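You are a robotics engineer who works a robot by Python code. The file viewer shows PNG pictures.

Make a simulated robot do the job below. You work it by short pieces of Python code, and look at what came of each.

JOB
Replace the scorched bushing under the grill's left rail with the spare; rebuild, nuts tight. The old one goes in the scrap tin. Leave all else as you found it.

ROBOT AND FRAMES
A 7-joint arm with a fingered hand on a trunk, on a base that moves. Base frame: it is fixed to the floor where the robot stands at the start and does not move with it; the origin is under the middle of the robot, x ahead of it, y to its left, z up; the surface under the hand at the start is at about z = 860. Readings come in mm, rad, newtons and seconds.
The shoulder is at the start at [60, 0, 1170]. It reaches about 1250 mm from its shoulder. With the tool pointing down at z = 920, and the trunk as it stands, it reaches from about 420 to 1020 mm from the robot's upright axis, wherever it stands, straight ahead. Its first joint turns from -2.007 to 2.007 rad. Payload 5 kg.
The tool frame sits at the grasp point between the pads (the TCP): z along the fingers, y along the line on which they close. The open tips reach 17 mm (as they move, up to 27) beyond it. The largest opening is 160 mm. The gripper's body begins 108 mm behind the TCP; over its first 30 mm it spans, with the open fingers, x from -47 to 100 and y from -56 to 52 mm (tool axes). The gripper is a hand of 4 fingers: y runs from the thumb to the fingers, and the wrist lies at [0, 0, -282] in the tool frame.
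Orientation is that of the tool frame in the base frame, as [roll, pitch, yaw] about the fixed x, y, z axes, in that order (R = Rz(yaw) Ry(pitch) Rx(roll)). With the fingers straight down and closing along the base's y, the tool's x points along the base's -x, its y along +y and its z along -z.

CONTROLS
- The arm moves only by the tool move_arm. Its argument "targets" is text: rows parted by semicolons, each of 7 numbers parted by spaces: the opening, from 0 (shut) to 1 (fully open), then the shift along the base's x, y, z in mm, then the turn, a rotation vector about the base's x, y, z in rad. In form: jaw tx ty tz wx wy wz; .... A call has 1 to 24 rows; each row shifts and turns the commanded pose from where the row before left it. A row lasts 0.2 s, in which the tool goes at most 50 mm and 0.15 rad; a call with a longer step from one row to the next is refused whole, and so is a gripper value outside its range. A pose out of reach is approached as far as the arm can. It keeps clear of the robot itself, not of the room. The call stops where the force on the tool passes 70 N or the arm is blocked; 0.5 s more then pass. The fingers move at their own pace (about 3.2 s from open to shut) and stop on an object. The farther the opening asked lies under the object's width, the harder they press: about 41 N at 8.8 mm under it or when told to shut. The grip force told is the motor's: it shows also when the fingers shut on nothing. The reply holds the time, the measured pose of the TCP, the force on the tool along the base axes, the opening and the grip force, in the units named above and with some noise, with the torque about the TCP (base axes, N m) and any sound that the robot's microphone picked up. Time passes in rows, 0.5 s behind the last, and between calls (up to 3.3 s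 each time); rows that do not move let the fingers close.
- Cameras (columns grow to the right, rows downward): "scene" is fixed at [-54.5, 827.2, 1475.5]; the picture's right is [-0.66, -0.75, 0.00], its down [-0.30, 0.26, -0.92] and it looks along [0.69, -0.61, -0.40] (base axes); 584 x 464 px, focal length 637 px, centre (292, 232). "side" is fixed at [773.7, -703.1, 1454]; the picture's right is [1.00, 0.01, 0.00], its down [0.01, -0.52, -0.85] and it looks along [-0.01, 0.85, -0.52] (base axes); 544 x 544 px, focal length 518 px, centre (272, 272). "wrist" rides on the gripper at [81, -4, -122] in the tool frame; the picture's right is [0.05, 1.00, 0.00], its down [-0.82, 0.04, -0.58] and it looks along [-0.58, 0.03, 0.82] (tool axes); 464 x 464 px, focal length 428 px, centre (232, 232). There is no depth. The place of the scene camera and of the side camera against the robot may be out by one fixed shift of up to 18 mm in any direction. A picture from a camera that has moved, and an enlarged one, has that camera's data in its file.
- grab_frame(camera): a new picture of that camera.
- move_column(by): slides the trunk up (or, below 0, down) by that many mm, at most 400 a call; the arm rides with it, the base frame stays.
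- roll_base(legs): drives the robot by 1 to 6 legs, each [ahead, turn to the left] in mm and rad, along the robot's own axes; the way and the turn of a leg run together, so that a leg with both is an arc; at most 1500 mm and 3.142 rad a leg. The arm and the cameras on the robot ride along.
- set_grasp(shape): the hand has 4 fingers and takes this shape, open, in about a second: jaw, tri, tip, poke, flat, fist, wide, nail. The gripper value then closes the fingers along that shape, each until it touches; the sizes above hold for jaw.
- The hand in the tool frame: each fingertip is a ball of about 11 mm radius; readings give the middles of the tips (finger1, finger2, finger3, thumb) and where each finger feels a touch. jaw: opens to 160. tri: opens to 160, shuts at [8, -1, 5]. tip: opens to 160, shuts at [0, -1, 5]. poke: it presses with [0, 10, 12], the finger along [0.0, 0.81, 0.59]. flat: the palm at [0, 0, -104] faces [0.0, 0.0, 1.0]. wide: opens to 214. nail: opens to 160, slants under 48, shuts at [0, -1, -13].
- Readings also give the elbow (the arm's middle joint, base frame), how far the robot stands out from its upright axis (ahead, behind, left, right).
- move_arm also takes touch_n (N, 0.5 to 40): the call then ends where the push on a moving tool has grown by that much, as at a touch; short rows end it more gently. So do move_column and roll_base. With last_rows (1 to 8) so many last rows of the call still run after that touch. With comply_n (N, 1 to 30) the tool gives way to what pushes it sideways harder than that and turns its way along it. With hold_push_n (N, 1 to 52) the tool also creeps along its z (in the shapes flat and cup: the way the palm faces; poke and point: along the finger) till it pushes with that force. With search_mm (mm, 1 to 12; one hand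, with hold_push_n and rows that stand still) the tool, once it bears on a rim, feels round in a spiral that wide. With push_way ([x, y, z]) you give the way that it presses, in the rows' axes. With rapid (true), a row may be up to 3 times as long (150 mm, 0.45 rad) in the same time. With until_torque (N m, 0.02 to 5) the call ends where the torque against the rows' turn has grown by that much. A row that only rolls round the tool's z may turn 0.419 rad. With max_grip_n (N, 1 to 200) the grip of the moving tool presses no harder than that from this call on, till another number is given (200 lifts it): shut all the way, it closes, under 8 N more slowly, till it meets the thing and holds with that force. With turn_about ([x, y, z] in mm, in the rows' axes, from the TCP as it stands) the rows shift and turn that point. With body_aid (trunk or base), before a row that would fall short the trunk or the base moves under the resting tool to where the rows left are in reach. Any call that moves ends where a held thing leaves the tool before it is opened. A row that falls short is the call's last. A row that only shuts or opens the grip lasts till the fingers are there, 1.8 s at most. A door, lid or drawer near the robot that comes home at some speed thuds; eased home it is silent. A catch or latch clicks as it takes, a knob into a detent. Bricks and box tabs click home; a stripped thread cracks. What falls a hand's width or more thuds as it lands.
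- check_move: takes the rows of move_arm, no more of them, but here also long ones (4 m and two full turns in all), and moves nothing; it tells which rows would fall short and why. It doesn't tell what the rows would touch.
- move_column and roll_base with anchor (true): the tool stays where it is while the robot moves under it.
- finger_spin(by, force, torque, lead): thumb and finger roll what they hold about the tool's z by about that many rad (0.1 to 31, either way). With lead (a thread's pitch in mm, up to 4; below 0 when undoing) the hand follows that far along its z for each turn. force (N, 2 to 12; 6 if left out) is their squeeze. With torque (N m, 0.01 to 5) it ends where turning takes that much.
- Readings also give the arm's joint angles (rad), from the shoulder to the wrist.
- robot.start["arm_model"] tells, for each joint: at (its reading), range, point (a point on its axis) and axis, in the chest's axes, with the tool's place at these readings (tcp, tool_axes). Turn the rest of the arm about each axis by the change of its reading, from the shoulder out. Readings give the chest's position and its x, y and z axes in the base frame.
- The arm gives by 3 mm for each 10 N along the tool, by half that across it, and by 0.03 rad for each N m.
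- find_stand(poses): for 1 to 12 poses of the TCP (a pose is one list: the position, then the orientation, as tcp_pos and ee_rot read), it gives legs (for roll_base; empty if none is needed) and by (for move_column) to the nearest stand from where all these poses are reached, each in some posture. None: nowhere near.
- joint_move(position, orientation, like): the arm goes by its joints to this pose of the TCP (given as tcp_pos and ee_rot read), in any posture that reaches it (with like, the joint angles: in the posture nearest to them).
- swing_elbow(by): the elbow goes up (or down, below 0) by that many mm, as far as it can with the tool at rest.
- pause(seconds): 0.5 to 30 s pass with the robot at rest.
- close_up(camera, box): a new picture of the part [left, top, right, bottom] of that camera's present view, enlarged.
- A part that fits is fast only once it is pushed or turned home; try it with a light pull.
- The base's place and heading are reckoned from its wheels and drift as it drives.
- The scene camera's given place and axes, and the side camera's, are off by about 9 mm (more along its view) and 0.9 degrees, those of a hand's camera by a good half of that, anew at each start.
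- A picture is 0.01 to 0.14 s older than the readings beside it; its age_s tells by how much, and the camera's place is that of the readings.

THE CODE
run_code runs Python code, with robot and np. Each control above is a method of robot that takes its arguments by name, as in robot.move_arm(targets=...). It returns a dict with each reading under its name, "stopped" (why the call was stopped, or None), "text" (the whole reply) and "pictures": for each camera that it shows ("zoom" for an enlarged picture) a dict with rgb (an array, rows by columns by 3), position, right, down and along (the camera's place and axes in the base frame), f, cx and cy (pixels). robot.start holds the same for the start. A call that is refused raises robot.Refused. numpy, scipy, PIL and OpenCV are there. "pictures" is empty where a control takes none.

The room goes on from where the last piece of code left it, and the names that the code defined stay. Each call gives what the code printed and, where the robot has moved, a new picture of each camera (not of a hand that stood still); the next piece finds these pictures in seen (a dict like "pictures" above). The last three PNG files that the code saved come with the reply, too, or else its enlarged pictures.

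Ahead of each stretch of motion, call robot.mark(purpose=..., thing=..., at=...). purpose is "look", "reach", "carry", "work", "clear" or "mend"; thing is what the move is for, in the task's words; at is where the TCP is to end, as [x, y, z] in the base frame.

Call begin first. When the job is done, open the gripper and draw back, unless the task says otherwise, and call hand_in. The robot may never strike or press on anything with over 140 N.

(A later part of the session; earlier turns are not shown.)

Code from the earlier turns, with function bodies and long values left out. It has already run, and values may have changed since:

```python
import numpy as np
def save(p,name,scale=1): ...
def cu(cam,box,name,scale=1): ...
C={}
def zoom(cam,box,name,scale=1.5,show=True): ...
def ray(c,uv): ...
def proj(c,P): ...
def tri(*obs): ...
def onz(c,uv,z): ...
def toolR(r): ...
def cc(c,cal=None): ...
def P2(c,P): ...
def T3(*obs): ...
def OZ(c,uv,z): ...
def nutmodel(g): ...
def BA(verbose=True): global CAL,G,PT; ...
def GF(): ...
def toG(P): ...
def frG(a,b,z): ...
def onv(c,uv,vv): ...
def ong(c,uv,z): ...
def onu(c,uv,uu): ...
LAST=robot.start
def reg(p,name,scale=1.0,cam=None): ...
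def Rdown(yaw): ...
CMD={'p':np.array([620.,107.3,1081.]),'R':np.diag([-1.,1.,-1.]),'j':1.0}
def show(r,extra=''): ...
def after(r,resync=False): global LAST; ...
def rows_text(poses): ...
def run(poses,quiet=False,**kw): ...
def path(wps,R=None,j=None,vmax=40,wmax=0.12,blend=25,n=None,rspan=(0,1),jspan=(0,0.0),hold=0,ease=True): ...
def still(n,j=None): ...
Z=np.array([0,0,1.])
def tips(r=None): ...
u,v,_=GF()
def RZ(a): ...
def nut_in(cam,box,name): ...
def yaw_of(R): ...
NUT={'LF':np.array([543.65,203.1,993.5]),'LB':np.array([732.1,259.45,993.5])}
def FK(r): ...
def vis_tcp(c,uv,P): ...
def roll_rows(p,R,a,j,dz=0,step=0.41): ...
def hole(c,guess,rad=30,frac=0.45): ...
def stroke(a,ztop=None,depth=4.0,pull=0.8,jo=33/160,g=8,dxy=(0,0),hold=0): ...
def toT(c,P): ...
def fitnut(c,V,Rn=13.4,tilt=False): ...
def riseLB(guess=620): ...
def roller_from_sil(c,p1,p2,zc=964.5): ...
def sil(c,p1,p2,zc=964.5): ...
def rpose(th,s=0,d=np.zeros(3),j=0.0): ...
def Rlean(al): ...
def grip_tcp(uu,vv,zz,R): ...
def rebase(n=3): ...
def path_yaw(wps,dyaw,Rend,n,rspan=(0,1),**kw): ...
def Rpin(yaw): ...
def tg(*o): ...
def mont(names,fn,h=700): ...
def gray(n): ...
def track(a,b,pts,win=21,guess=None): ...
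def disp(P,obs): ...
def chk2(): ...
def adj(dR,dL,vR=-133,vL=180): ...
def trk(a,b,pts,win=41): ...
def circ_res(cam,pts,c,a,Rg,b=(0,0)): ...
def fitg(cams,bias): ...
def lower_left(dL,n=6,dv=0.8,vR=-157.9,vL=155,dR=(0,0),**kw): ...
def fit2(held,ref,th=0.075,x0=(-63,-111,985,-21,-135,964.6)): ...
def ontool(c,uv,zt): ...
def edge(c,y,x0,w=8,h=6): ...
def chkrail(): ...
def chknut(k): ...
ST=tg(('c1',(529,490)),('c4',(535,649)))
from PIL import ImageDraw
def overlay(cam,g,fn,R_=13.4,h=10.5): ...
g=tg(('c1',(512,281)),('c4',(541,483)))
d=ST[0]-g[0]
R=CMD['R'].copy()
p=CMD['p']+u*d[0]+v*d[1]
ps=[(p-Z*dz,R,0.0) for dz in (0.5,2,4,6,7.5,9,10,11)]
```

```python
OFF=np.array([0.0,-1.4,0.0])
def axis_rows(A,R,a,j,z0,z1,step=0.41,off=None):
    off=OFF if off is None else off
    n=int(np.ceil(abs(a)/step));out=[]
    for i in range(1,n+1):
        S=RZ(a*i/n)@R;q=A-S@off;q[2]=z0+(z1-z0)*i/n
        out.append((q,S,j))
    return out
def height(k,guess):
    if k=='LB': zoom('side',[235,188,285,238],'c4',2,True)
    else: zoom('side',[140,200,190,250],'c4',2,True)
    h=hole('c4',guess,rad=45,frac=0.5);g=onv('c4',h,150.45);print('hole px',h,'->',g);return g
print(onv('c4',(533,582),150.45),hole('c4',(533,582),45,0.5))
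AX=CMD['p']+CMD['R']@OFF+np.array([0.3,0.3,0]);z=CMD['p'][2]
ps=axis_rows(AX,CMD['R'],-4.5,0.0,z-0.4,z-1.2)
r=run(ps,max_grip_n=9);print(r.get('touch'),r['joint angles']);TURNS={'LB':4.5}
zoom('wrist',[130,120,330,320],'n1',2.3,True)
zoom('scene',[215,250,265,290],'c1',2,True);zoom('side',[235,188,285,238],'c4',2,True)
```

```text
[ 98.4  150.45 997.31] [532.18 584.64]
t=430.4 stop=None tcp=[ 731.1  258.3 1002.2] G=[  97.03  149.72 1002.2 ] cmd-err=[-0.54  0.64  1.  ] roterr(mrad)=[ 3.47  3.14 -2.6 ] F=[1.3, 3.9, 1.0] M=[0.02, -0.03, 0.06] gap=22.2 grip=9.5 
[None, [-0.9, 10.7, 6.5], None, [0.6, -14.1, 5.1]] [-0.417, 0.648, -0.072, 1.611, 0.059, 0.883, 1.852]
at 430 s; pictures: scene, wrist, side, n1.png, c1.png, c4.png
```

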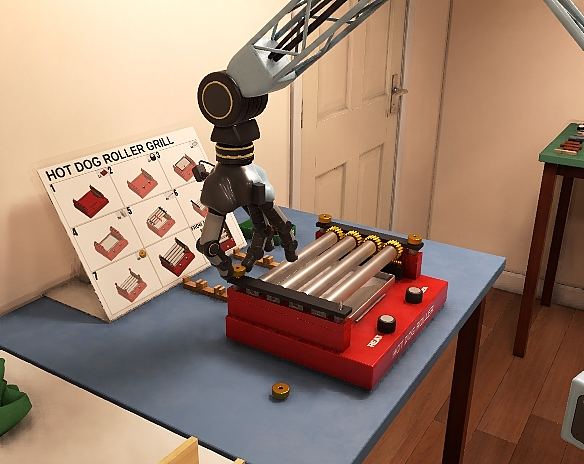

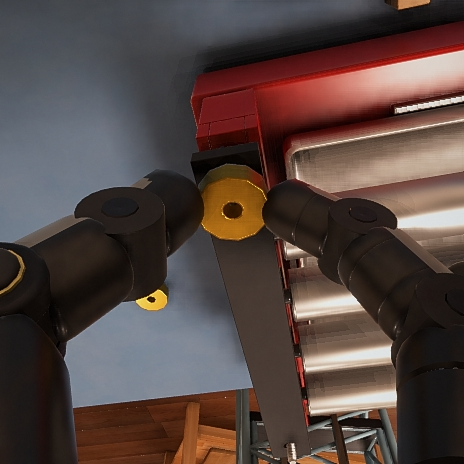

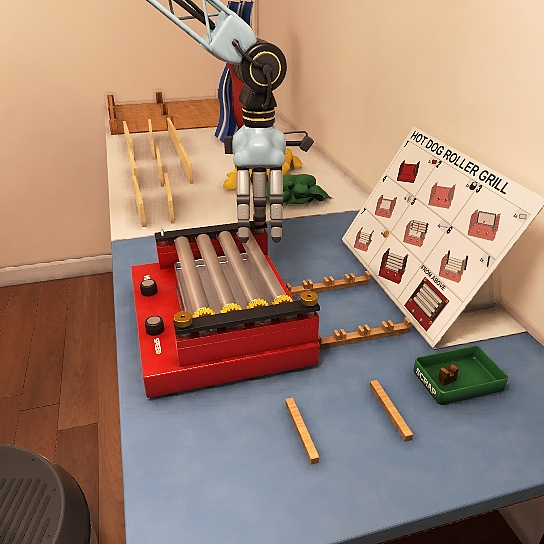

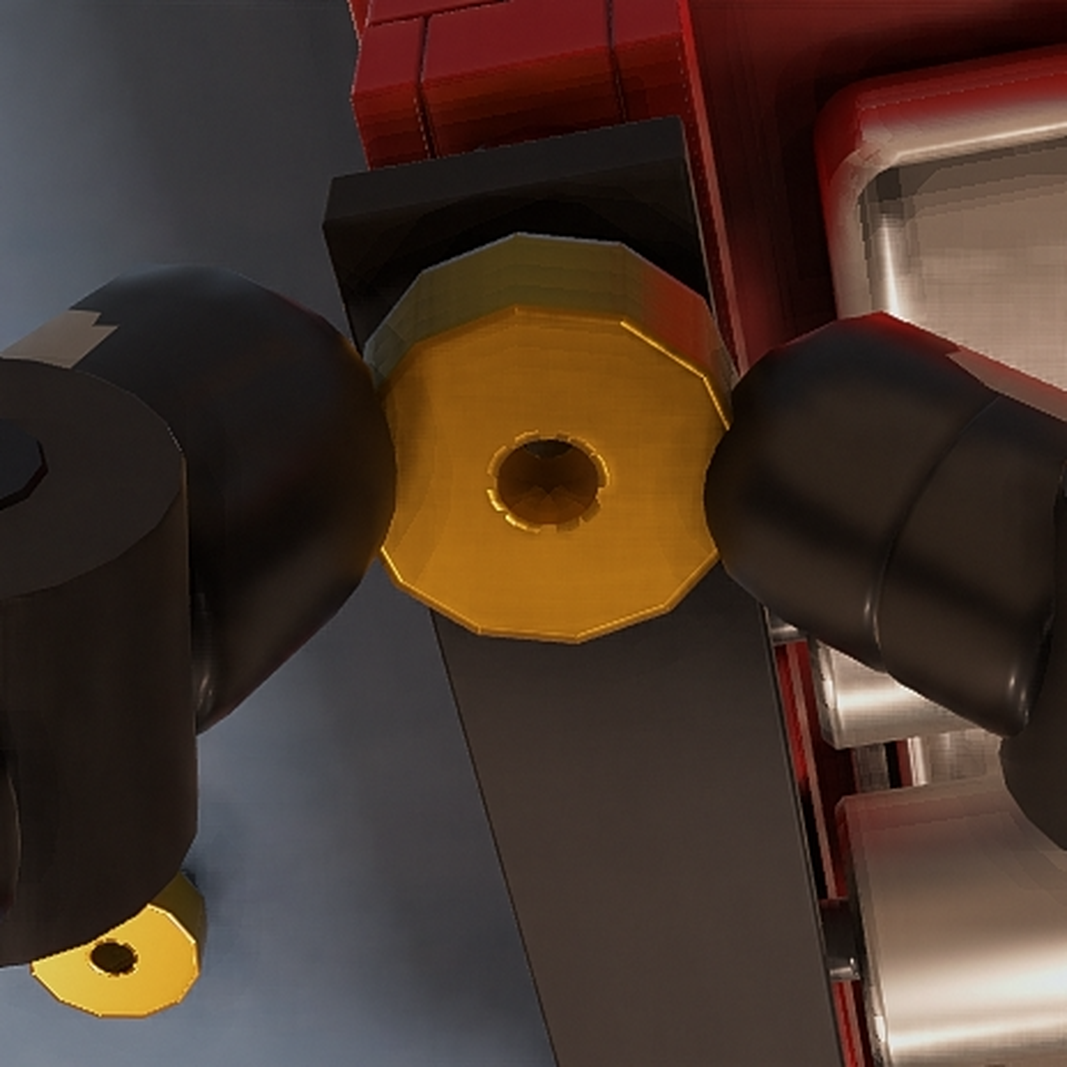

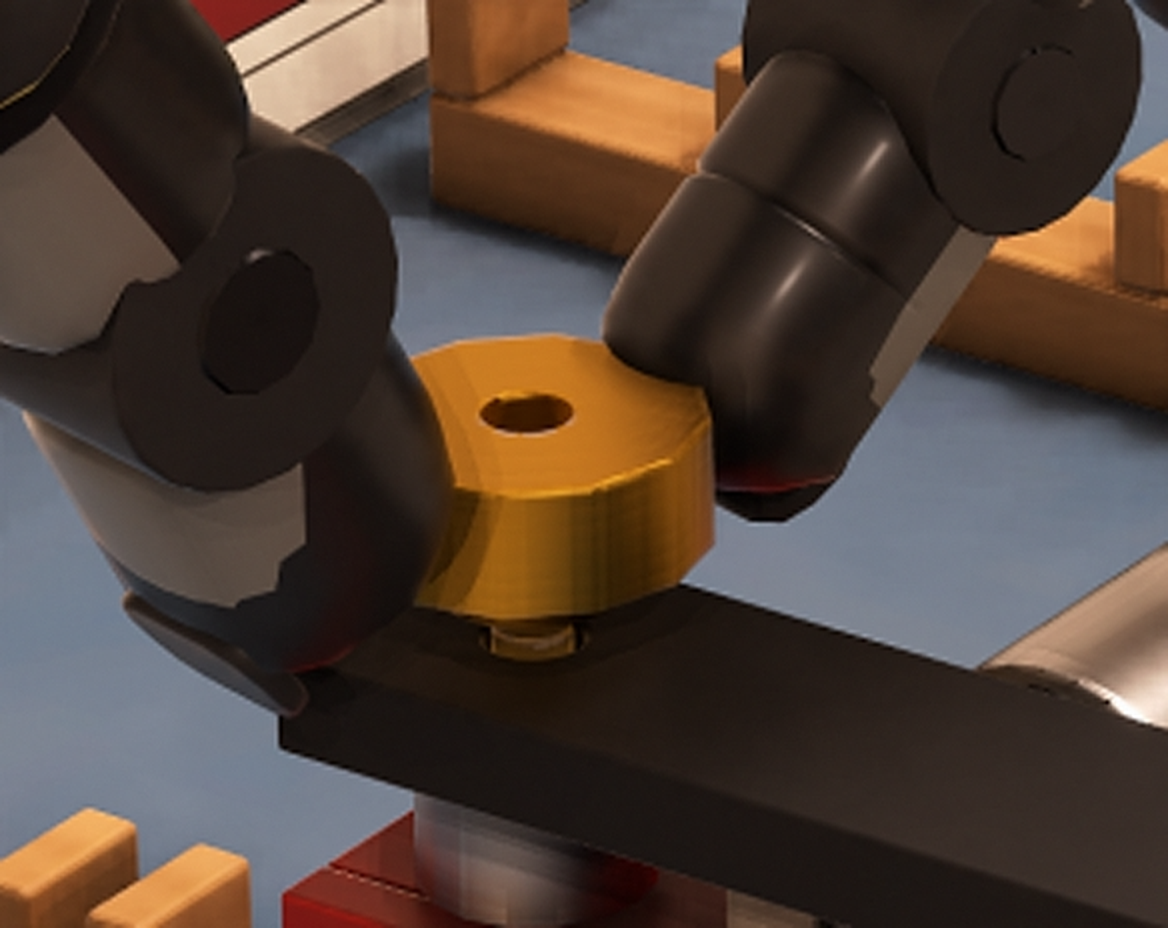

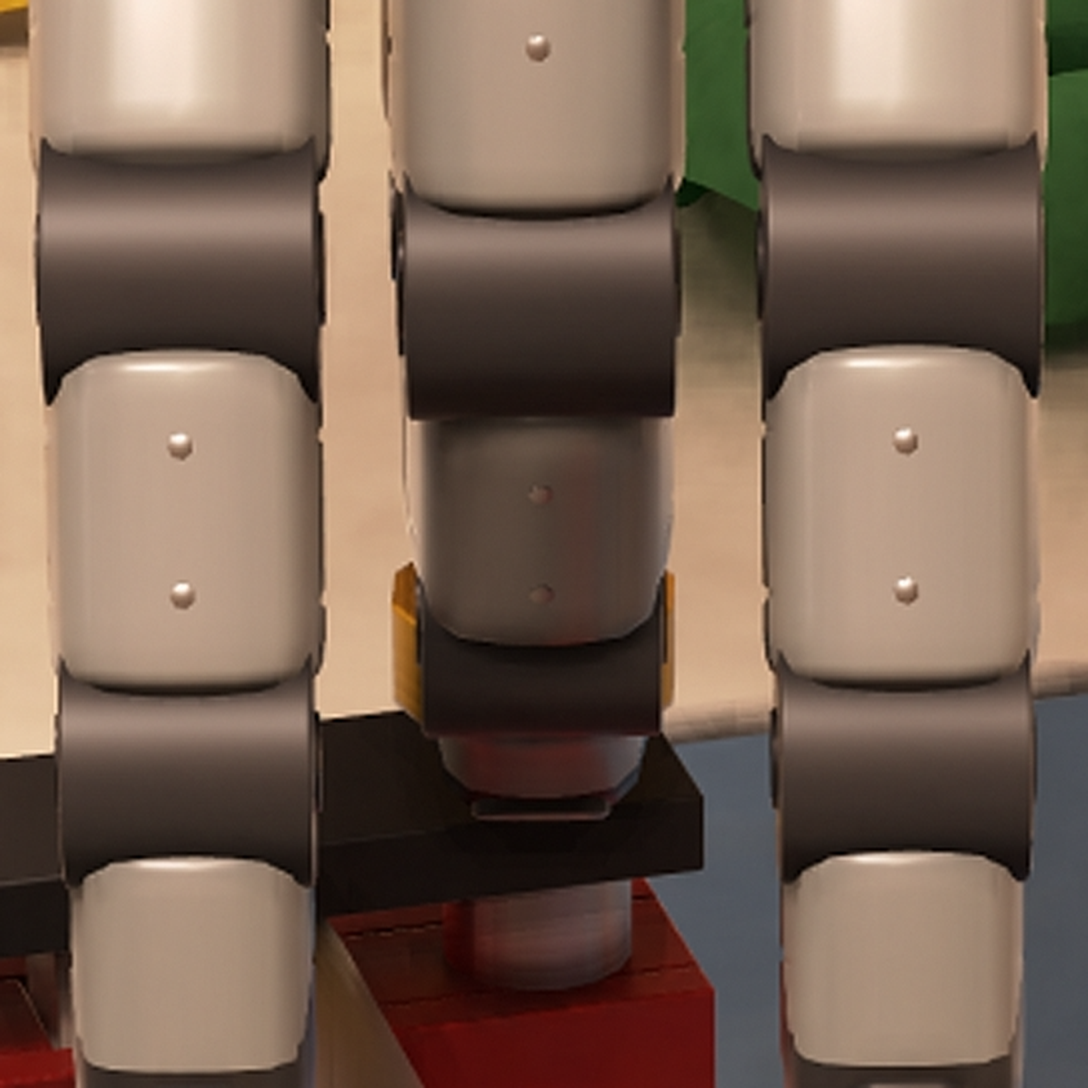

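```python
def hgt(k,guess,show=False):
    zoom('scene',[215,250,265,290] if k=='LB' else [315,280,365,320],'c1',2,show)
    h=hole('c1',guess,rad=60,frac=0.62)
    g=onu('c1',h,98.4 if k=='LB' else -98.35);g2=onv('c1',h,150.45)
    print('hole px',h.round(1),'->',g.round(2),g2.round(2));return g2
hgt('LB',(527,413))
def screw(k,a=4.5,zc=None,g=9,jo=33/160,dA=(0,0),**kw):
    """open, swing back anticlockwise, close, turn clockwise, all about the stud's axis; zc = commanded height for the grip"""
    global AX
    AX=AX+np.array([dA[0],dA[1],0.])
    p,R=CMD['p'].copy(),CMD['R'].copy()
    zc=p[2] if zc is None else zc
    ps=[(p,R,jo)]+axis_rows(AX,R,a,jo,p[2],zc)
    q,R1,_=ps[-1]
    ze=max(zc-a/6.283,ZCMIN)
    ps+=[(q,R1,0.0)]+axis_rows(AX,R1,-a,0.0,zc,ze)
    r=run(ps,max_grip_n=g,**kw);print('   ',r['joint angles'],r.get('touch'));TURNS[k]+=a
    return r
ZCMIN=1000.3
r=screw('LB',zc=CMD['p'][2]+0.2,dA=(0.2,0.5))
hgt('LB',(527,422),True);zoom('wrist',[130,120,330,320],'n1',2.3,True)
```

```text
hole px [527.4 414.2] -> [ 98.4  150.21 996.18] [ 98.22 150.45 996.32]
t=438.1 stop=None tcp=[730.6 258.  999.6] G=[ 96.46 149.57 999.6 ] cmd-err=[-1.24 -0.16 -1.08] roterr(mrad)=[ 2.71 -2.9  -4.59] F=[-1.5, -0.9, 0.1] M=[-0.03, -0.01, 0.05] gap=23.1 grip=8.6 
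    [-0.415, 0.649, -0.07, 1.616, 0.058, 0.874, 1.859] [None, [-2.1, 11.9, 6.3], None, [1.6, -15.3, 2.2]]
hole px [527.5 423.1] -> [ 98.4  150.23 995.47] [ 98.23 150.45 995.61]
at 438 s; pictures: scene, wrist, side, c1.png, n1.png
```

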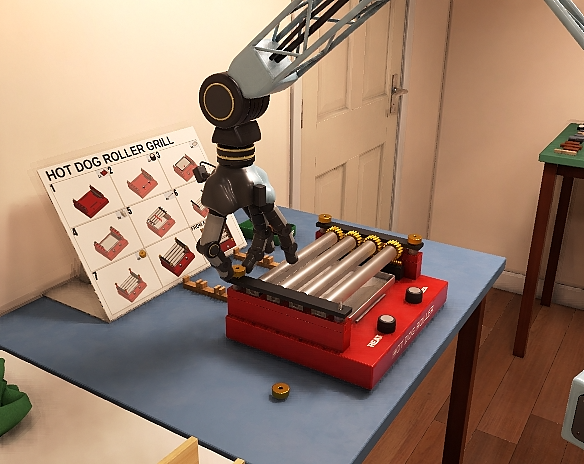

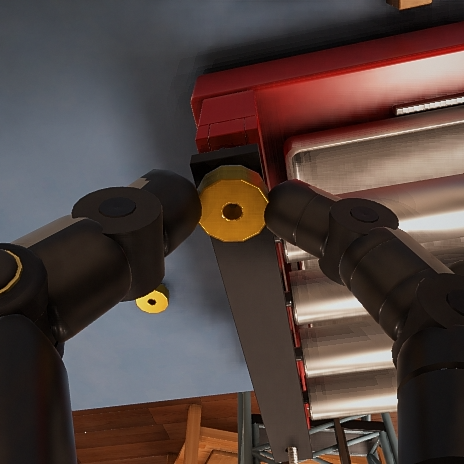

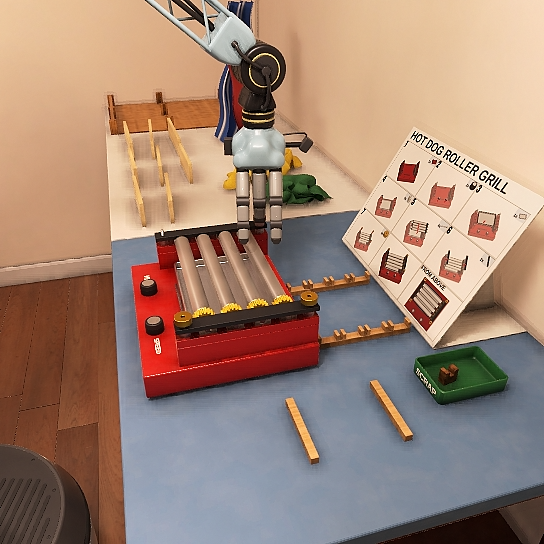

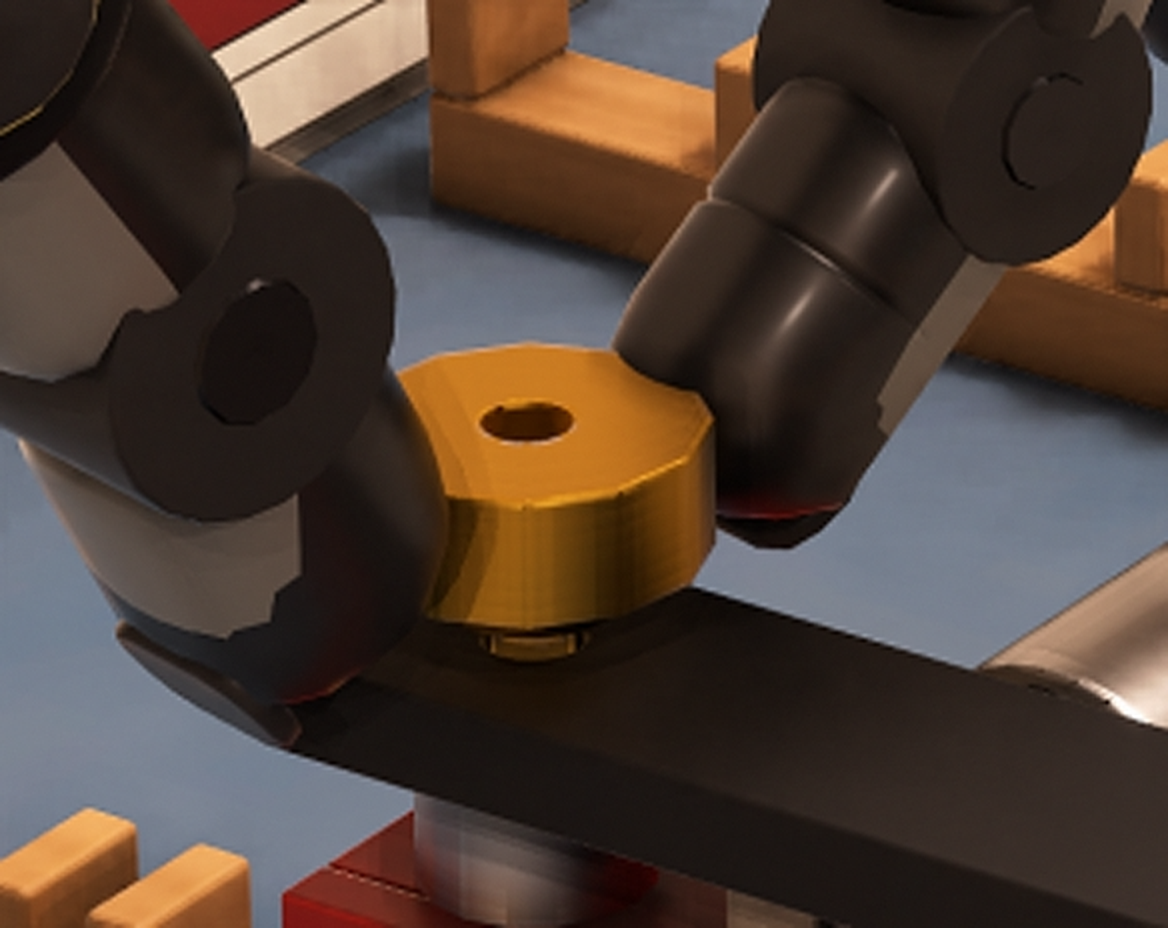

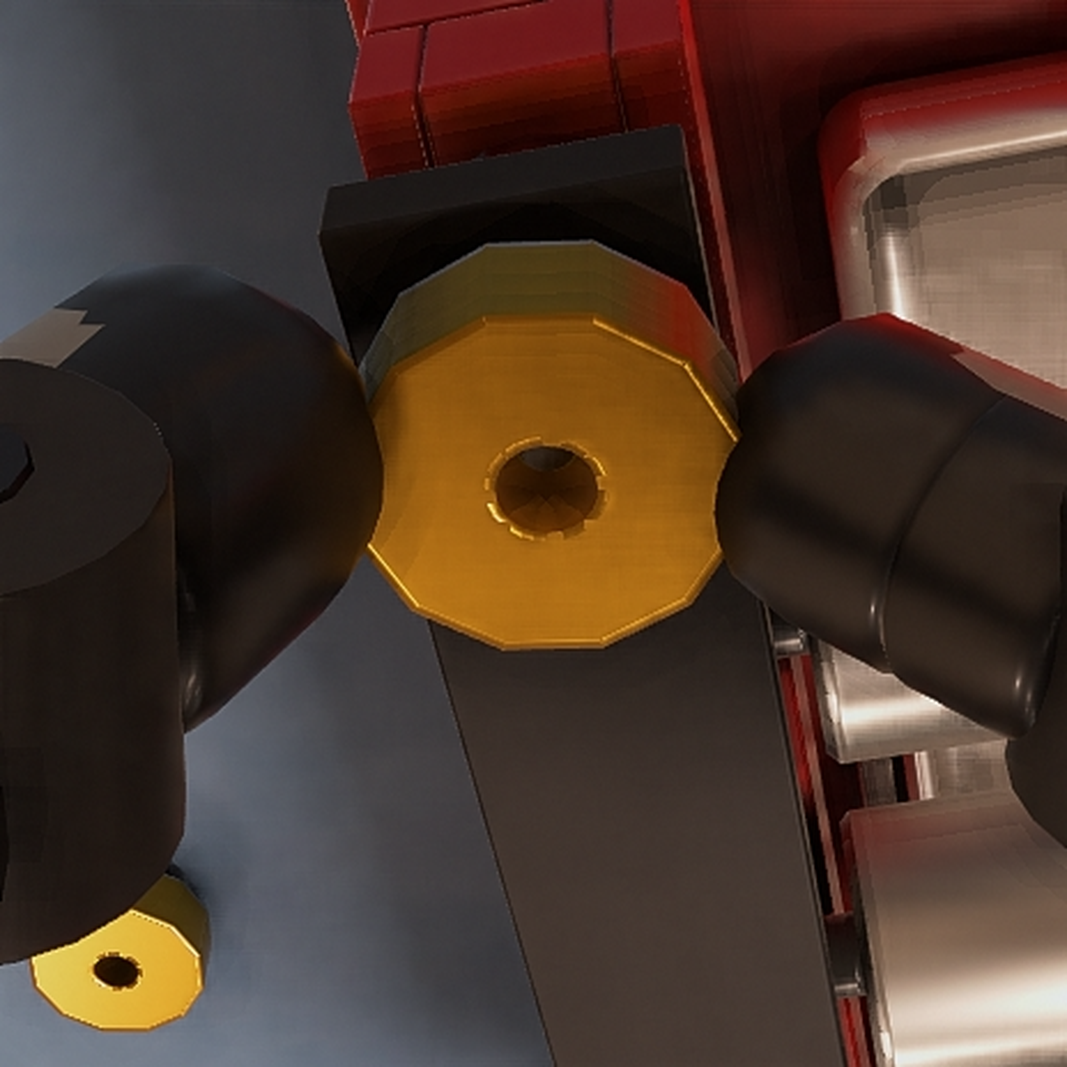

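```python
ZCMIN=1001.3
y=423
for i in range(3):
    F=np.array(LAST['contact_force'])[:2]
    r=screw('LB',zc=1001.6,dA=np.clip(F*0.08,-0.3,0.3))
    y+=9
    g=hgt('LB',(527,y),i==2)
    if r['stopped']: break
zoom('wrist',[130,120,330,320],'n1',2.3,True)
```

```text
t=445.9 stop=None tcp=[ 731.6  258.6 1001.7] G=[  97.59  149.86 1001.7 ] cmd-err=[-0.12  0.51  0.4 ] roterr(mrad)=[ 3.51  2.14 -6.6 ] F=[-0.6, 0.7, -0.3] M=[-0.01, -0.01, 0.03] gap=21.6 grip=9.0 
    [-0.407, 0.649, -0.056, 1.611, 0.049, 0.885, 1.866] [None, [1.4, 10.7, 6.2], None, [-1.1, -13.6, 6.1]]
hole px [527.9 431.7] -> [ 98.4  150.2  994.77] [ 98.21 150.45 994.92]
t=453.5 stop=None tcp=[ 731.2  258.2 1001.5] G=[  97.09  149.59 1001.5 ] cmd-err=[-0.47  0.05  0.2 ] roterr(mrad)=[ 3.59  0.14 -4.59] F=[2.3, 2.9, -0.3] M=[0.06, -0.05, 0.03] gap=22.1 grip=9.3 
    [-0.408, 0.646, -0.061, 1.613, 0.052, 0.885, 1.859] [None, [-1.4, 10.9, 7.3], None, [0.6, -14.6, 6.7]]
hole px [527.9 440.5] -> [ 98.4  150.23 994.07] [ 98.24 150.45 994.21]
t=461.5 stop=None tcp=[ 731.8  257.7 1001.2] G=[  97.53  148.94 1001.2 ] cmd-err=[-0.05 -0.68 -0.1 ] roterr(mrad)=[-1.67  1.94 -4.59] F=[0.4, 0.6, 1.3] M=[0.02, -0.01, 0.04] gap=23.5 grip=9.7 
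    [-0.405, 0.649, -0.054, 1.611, 0.04, 0.885, 1.871] [None, [-2.1, 11.1, 6.6], None, [1.7, -15.8, 6.6]]
hole px [528.5 449.5] -> [ 98.4  150.19 993.33] [ 98.2  150.45 993.49]
at 461 s; pictures: scene, wrist, side, c1.png, n1.png
```

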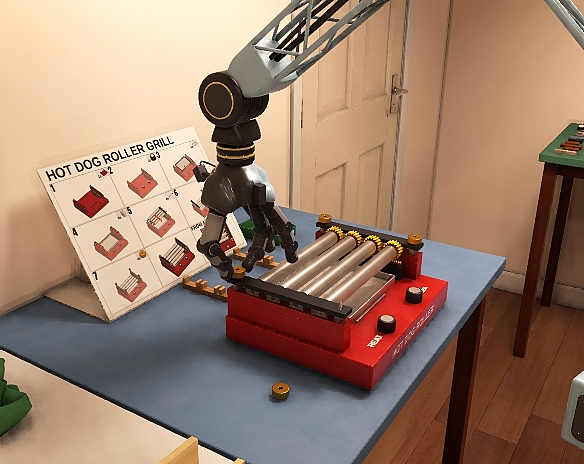

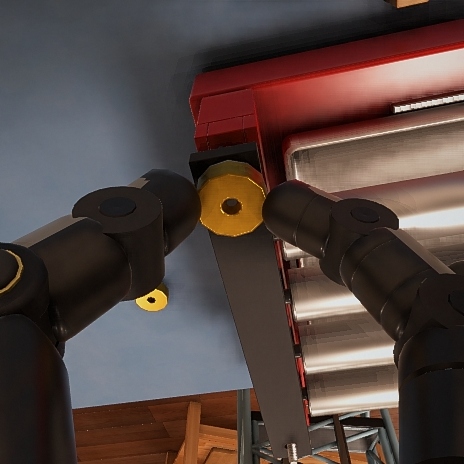

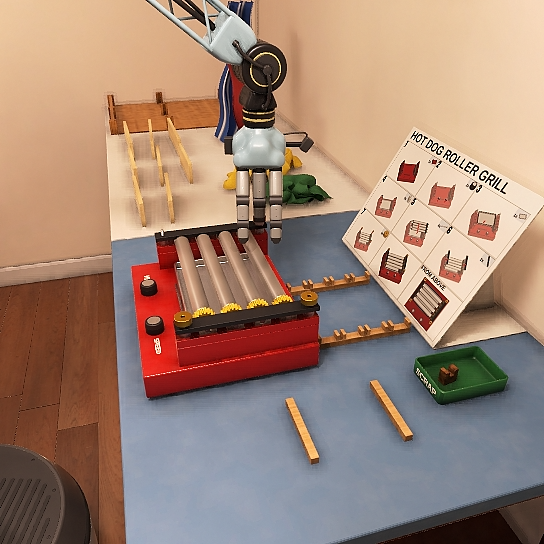

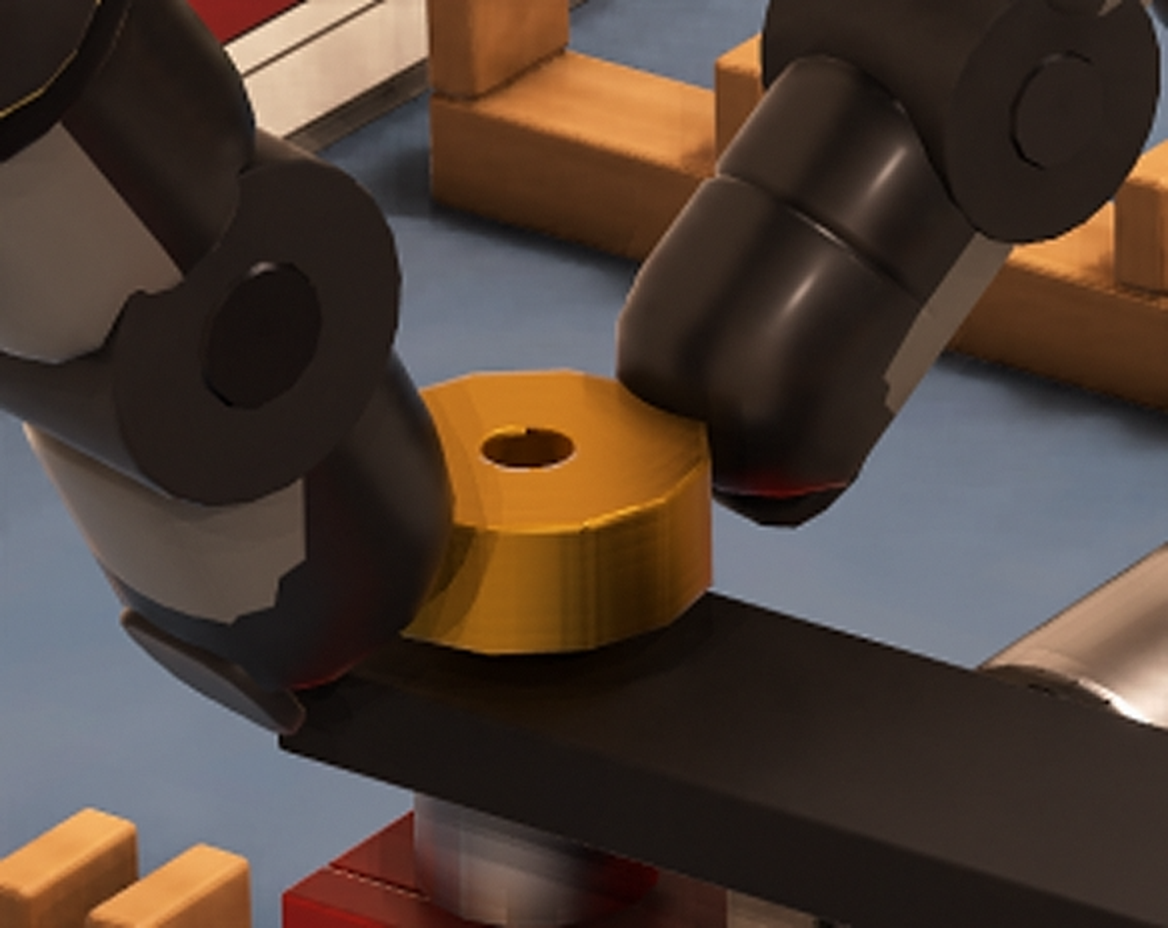

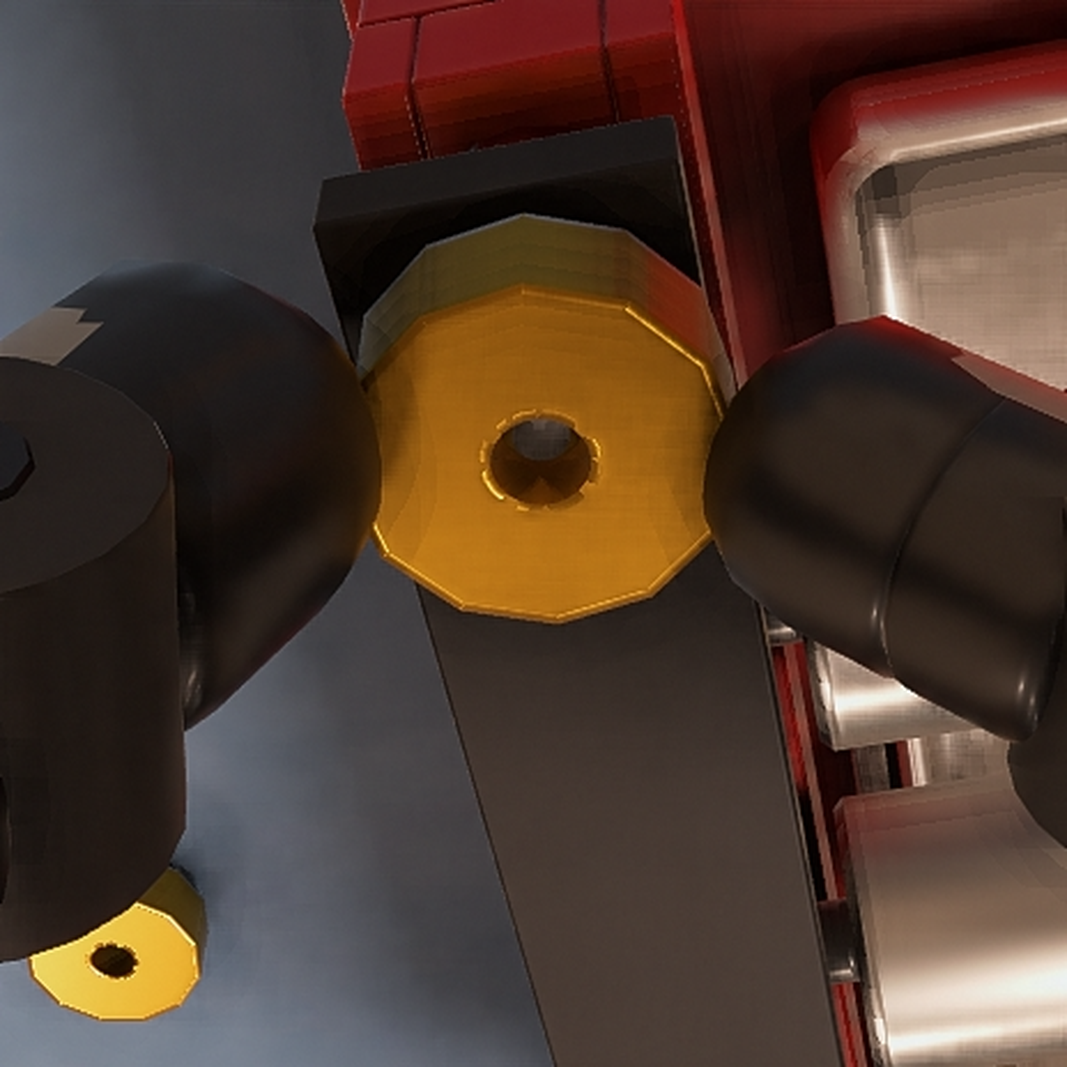

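```python
p,R=CMD['p'].copy(),CMD['R'].copy();jo=33/160;zc=1000.9
ps=[(p,R,jo)]+axis_rows(AX,R,3.9,jo,p[2],zc)
ps+=[(ps[-1][0],ps[-1][1],0.0)]
r=run(ps,max_grip_n=14);print(r.get('touch'))
Y0=yaw_of(toolR(r))
ps=axis_rows(AX,CMD['R'],-1.8,0.0,zc,zc-0.1,step=0.36)
ps+=axis_rows(AX,ps[-1][1],-2.5,0.0,zc-0.1,zc-0.3,step=0.17)
r=run(ps,until_torque=0.14);print(r.get('touch'),r['joint angles'],'turned',(Y0-yaw_of(toolR(r)))%(2*np.pi))
print(r['text'].split('\n')[-1])
g=hgt('LB',(528,455),True);zoom('wrist',[130,120,330,320],'n1',2.3,True)
```

```text
t=466.2 stop=None tcp=[ 728.6  259.9 1001.8] G=[  95.09  151.97 1001.8 ] cmd-err=[-2.19 -0.85  0.9 ] roterr(mrad)=[-0.39 -1.84  2.59] F=[0.3, -0.8, 0.9] M=[-0.02, -0.02, 0.04] gap=23.5 grip=8.2 
[None, [-2.1, 12.1, 7.0], None, [-0.1, -13.6, 7.5]]
t=470.7 stop=None tcp=[ 728.8  258.5 1003.2] G=[  94.88  150.57 1003.2 ] cmd-err=[-2.5   0.03  2.6 ] roterr(mrad)=[ 4.07  0.6  -4.6 ] F=[-0.7, 1.9, 3.5] M=[0.07, -0.01, 0.09] gap=20.9 grip=4.8 
[None, [0.2, 11.9, 10.1], None, [0.0, -14.3, 10.2]] [-0.464, 0.646, -0.138, 1.616, 0.113, 0.887, 2.215] turned 4.3071908998582185
chest axes: [[1.0, 0.0, 0.0], [0.0, 1.0, 0.0001], [0.0, -0.0001, 1.0]]
hole px [528.6 457.2] -> [ 98.4  150.19 992.71] [ 98.21 150.45 992.86]
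at 471 s; pictures: scene, wrist, side, c1.png, n1.png
```

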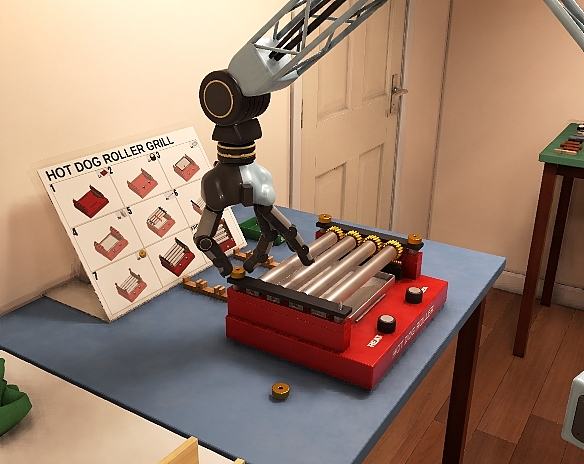

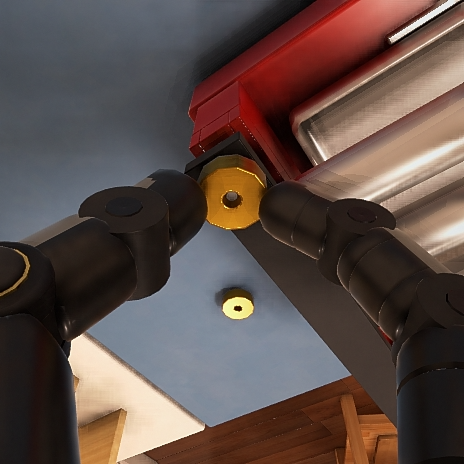

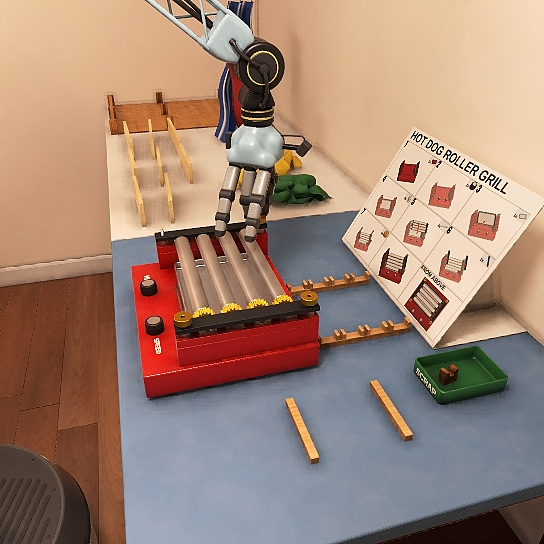

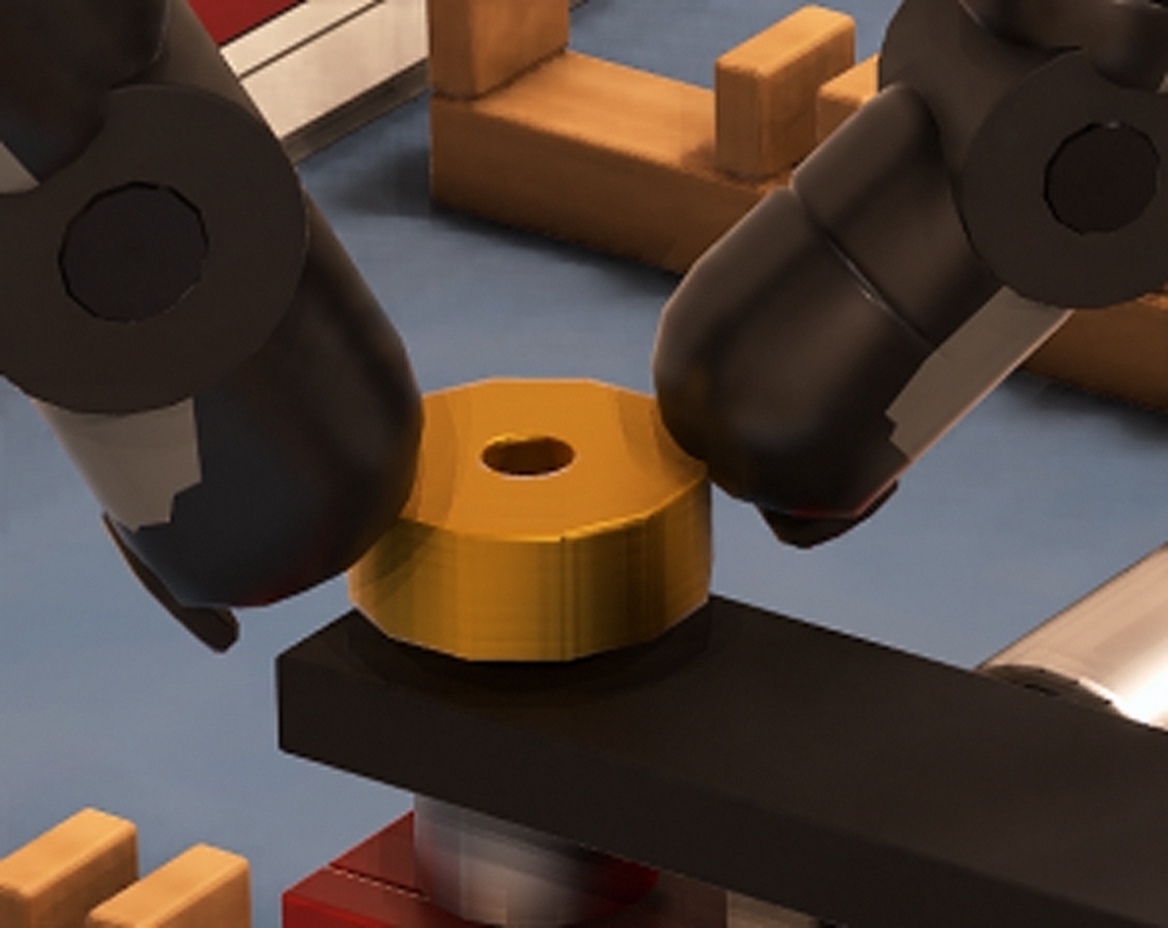

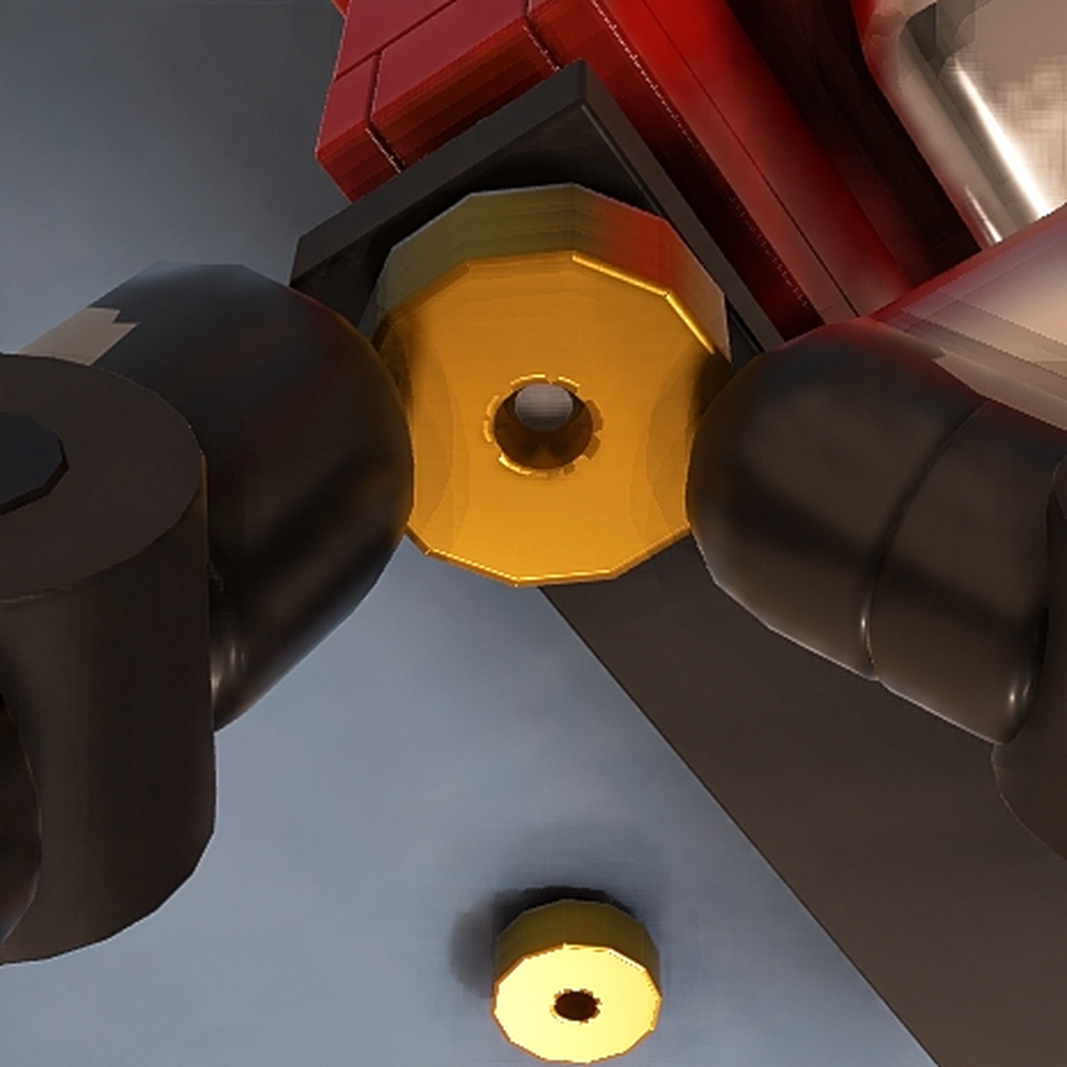

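```python
p,R=CMD['p'].copy(),CMD['R'].copy();jo=34/160
ps=[(p,R,jo)]+axis_rows(AX,R,1.15,jo,p[2],1001.3,step=0.39)
q,R1,_=ps[-1]
ps+=[(q-Z*3,R1,jo),(q-Z*5.5,R1,jo)]
r=run(ps,max_grip_n=15);print(yaw_of(R1),r['fingertips'])
zoom('wrist',[130,120,330,320],'n1',2.3,True)
zoom('scene',[205,240,315,320],'a8',2,True)
```

```text
t=474.1 stop=None tcp=[730.5 258.1 996.8] G=[ 96.39 149.7  996.8 ] cmd-err=[-2.29 -0.69  1.  ] roterr(mrad)=[-3.24 -0.44  0.41] F=[0.4, 0.1, -0.3] M=[0.01, -0.02, 0.0] gap=35.1 grip=0.1 
-2.35 [[30.0, 123.1, -12.8], [-0.2, 27.3, 6.8], [-29.9, 122.7, -12.1], [0.1, -30.6, 3.9]]
at 474 s; pictures: scene, wrist, side, n1.png, a8.png
```

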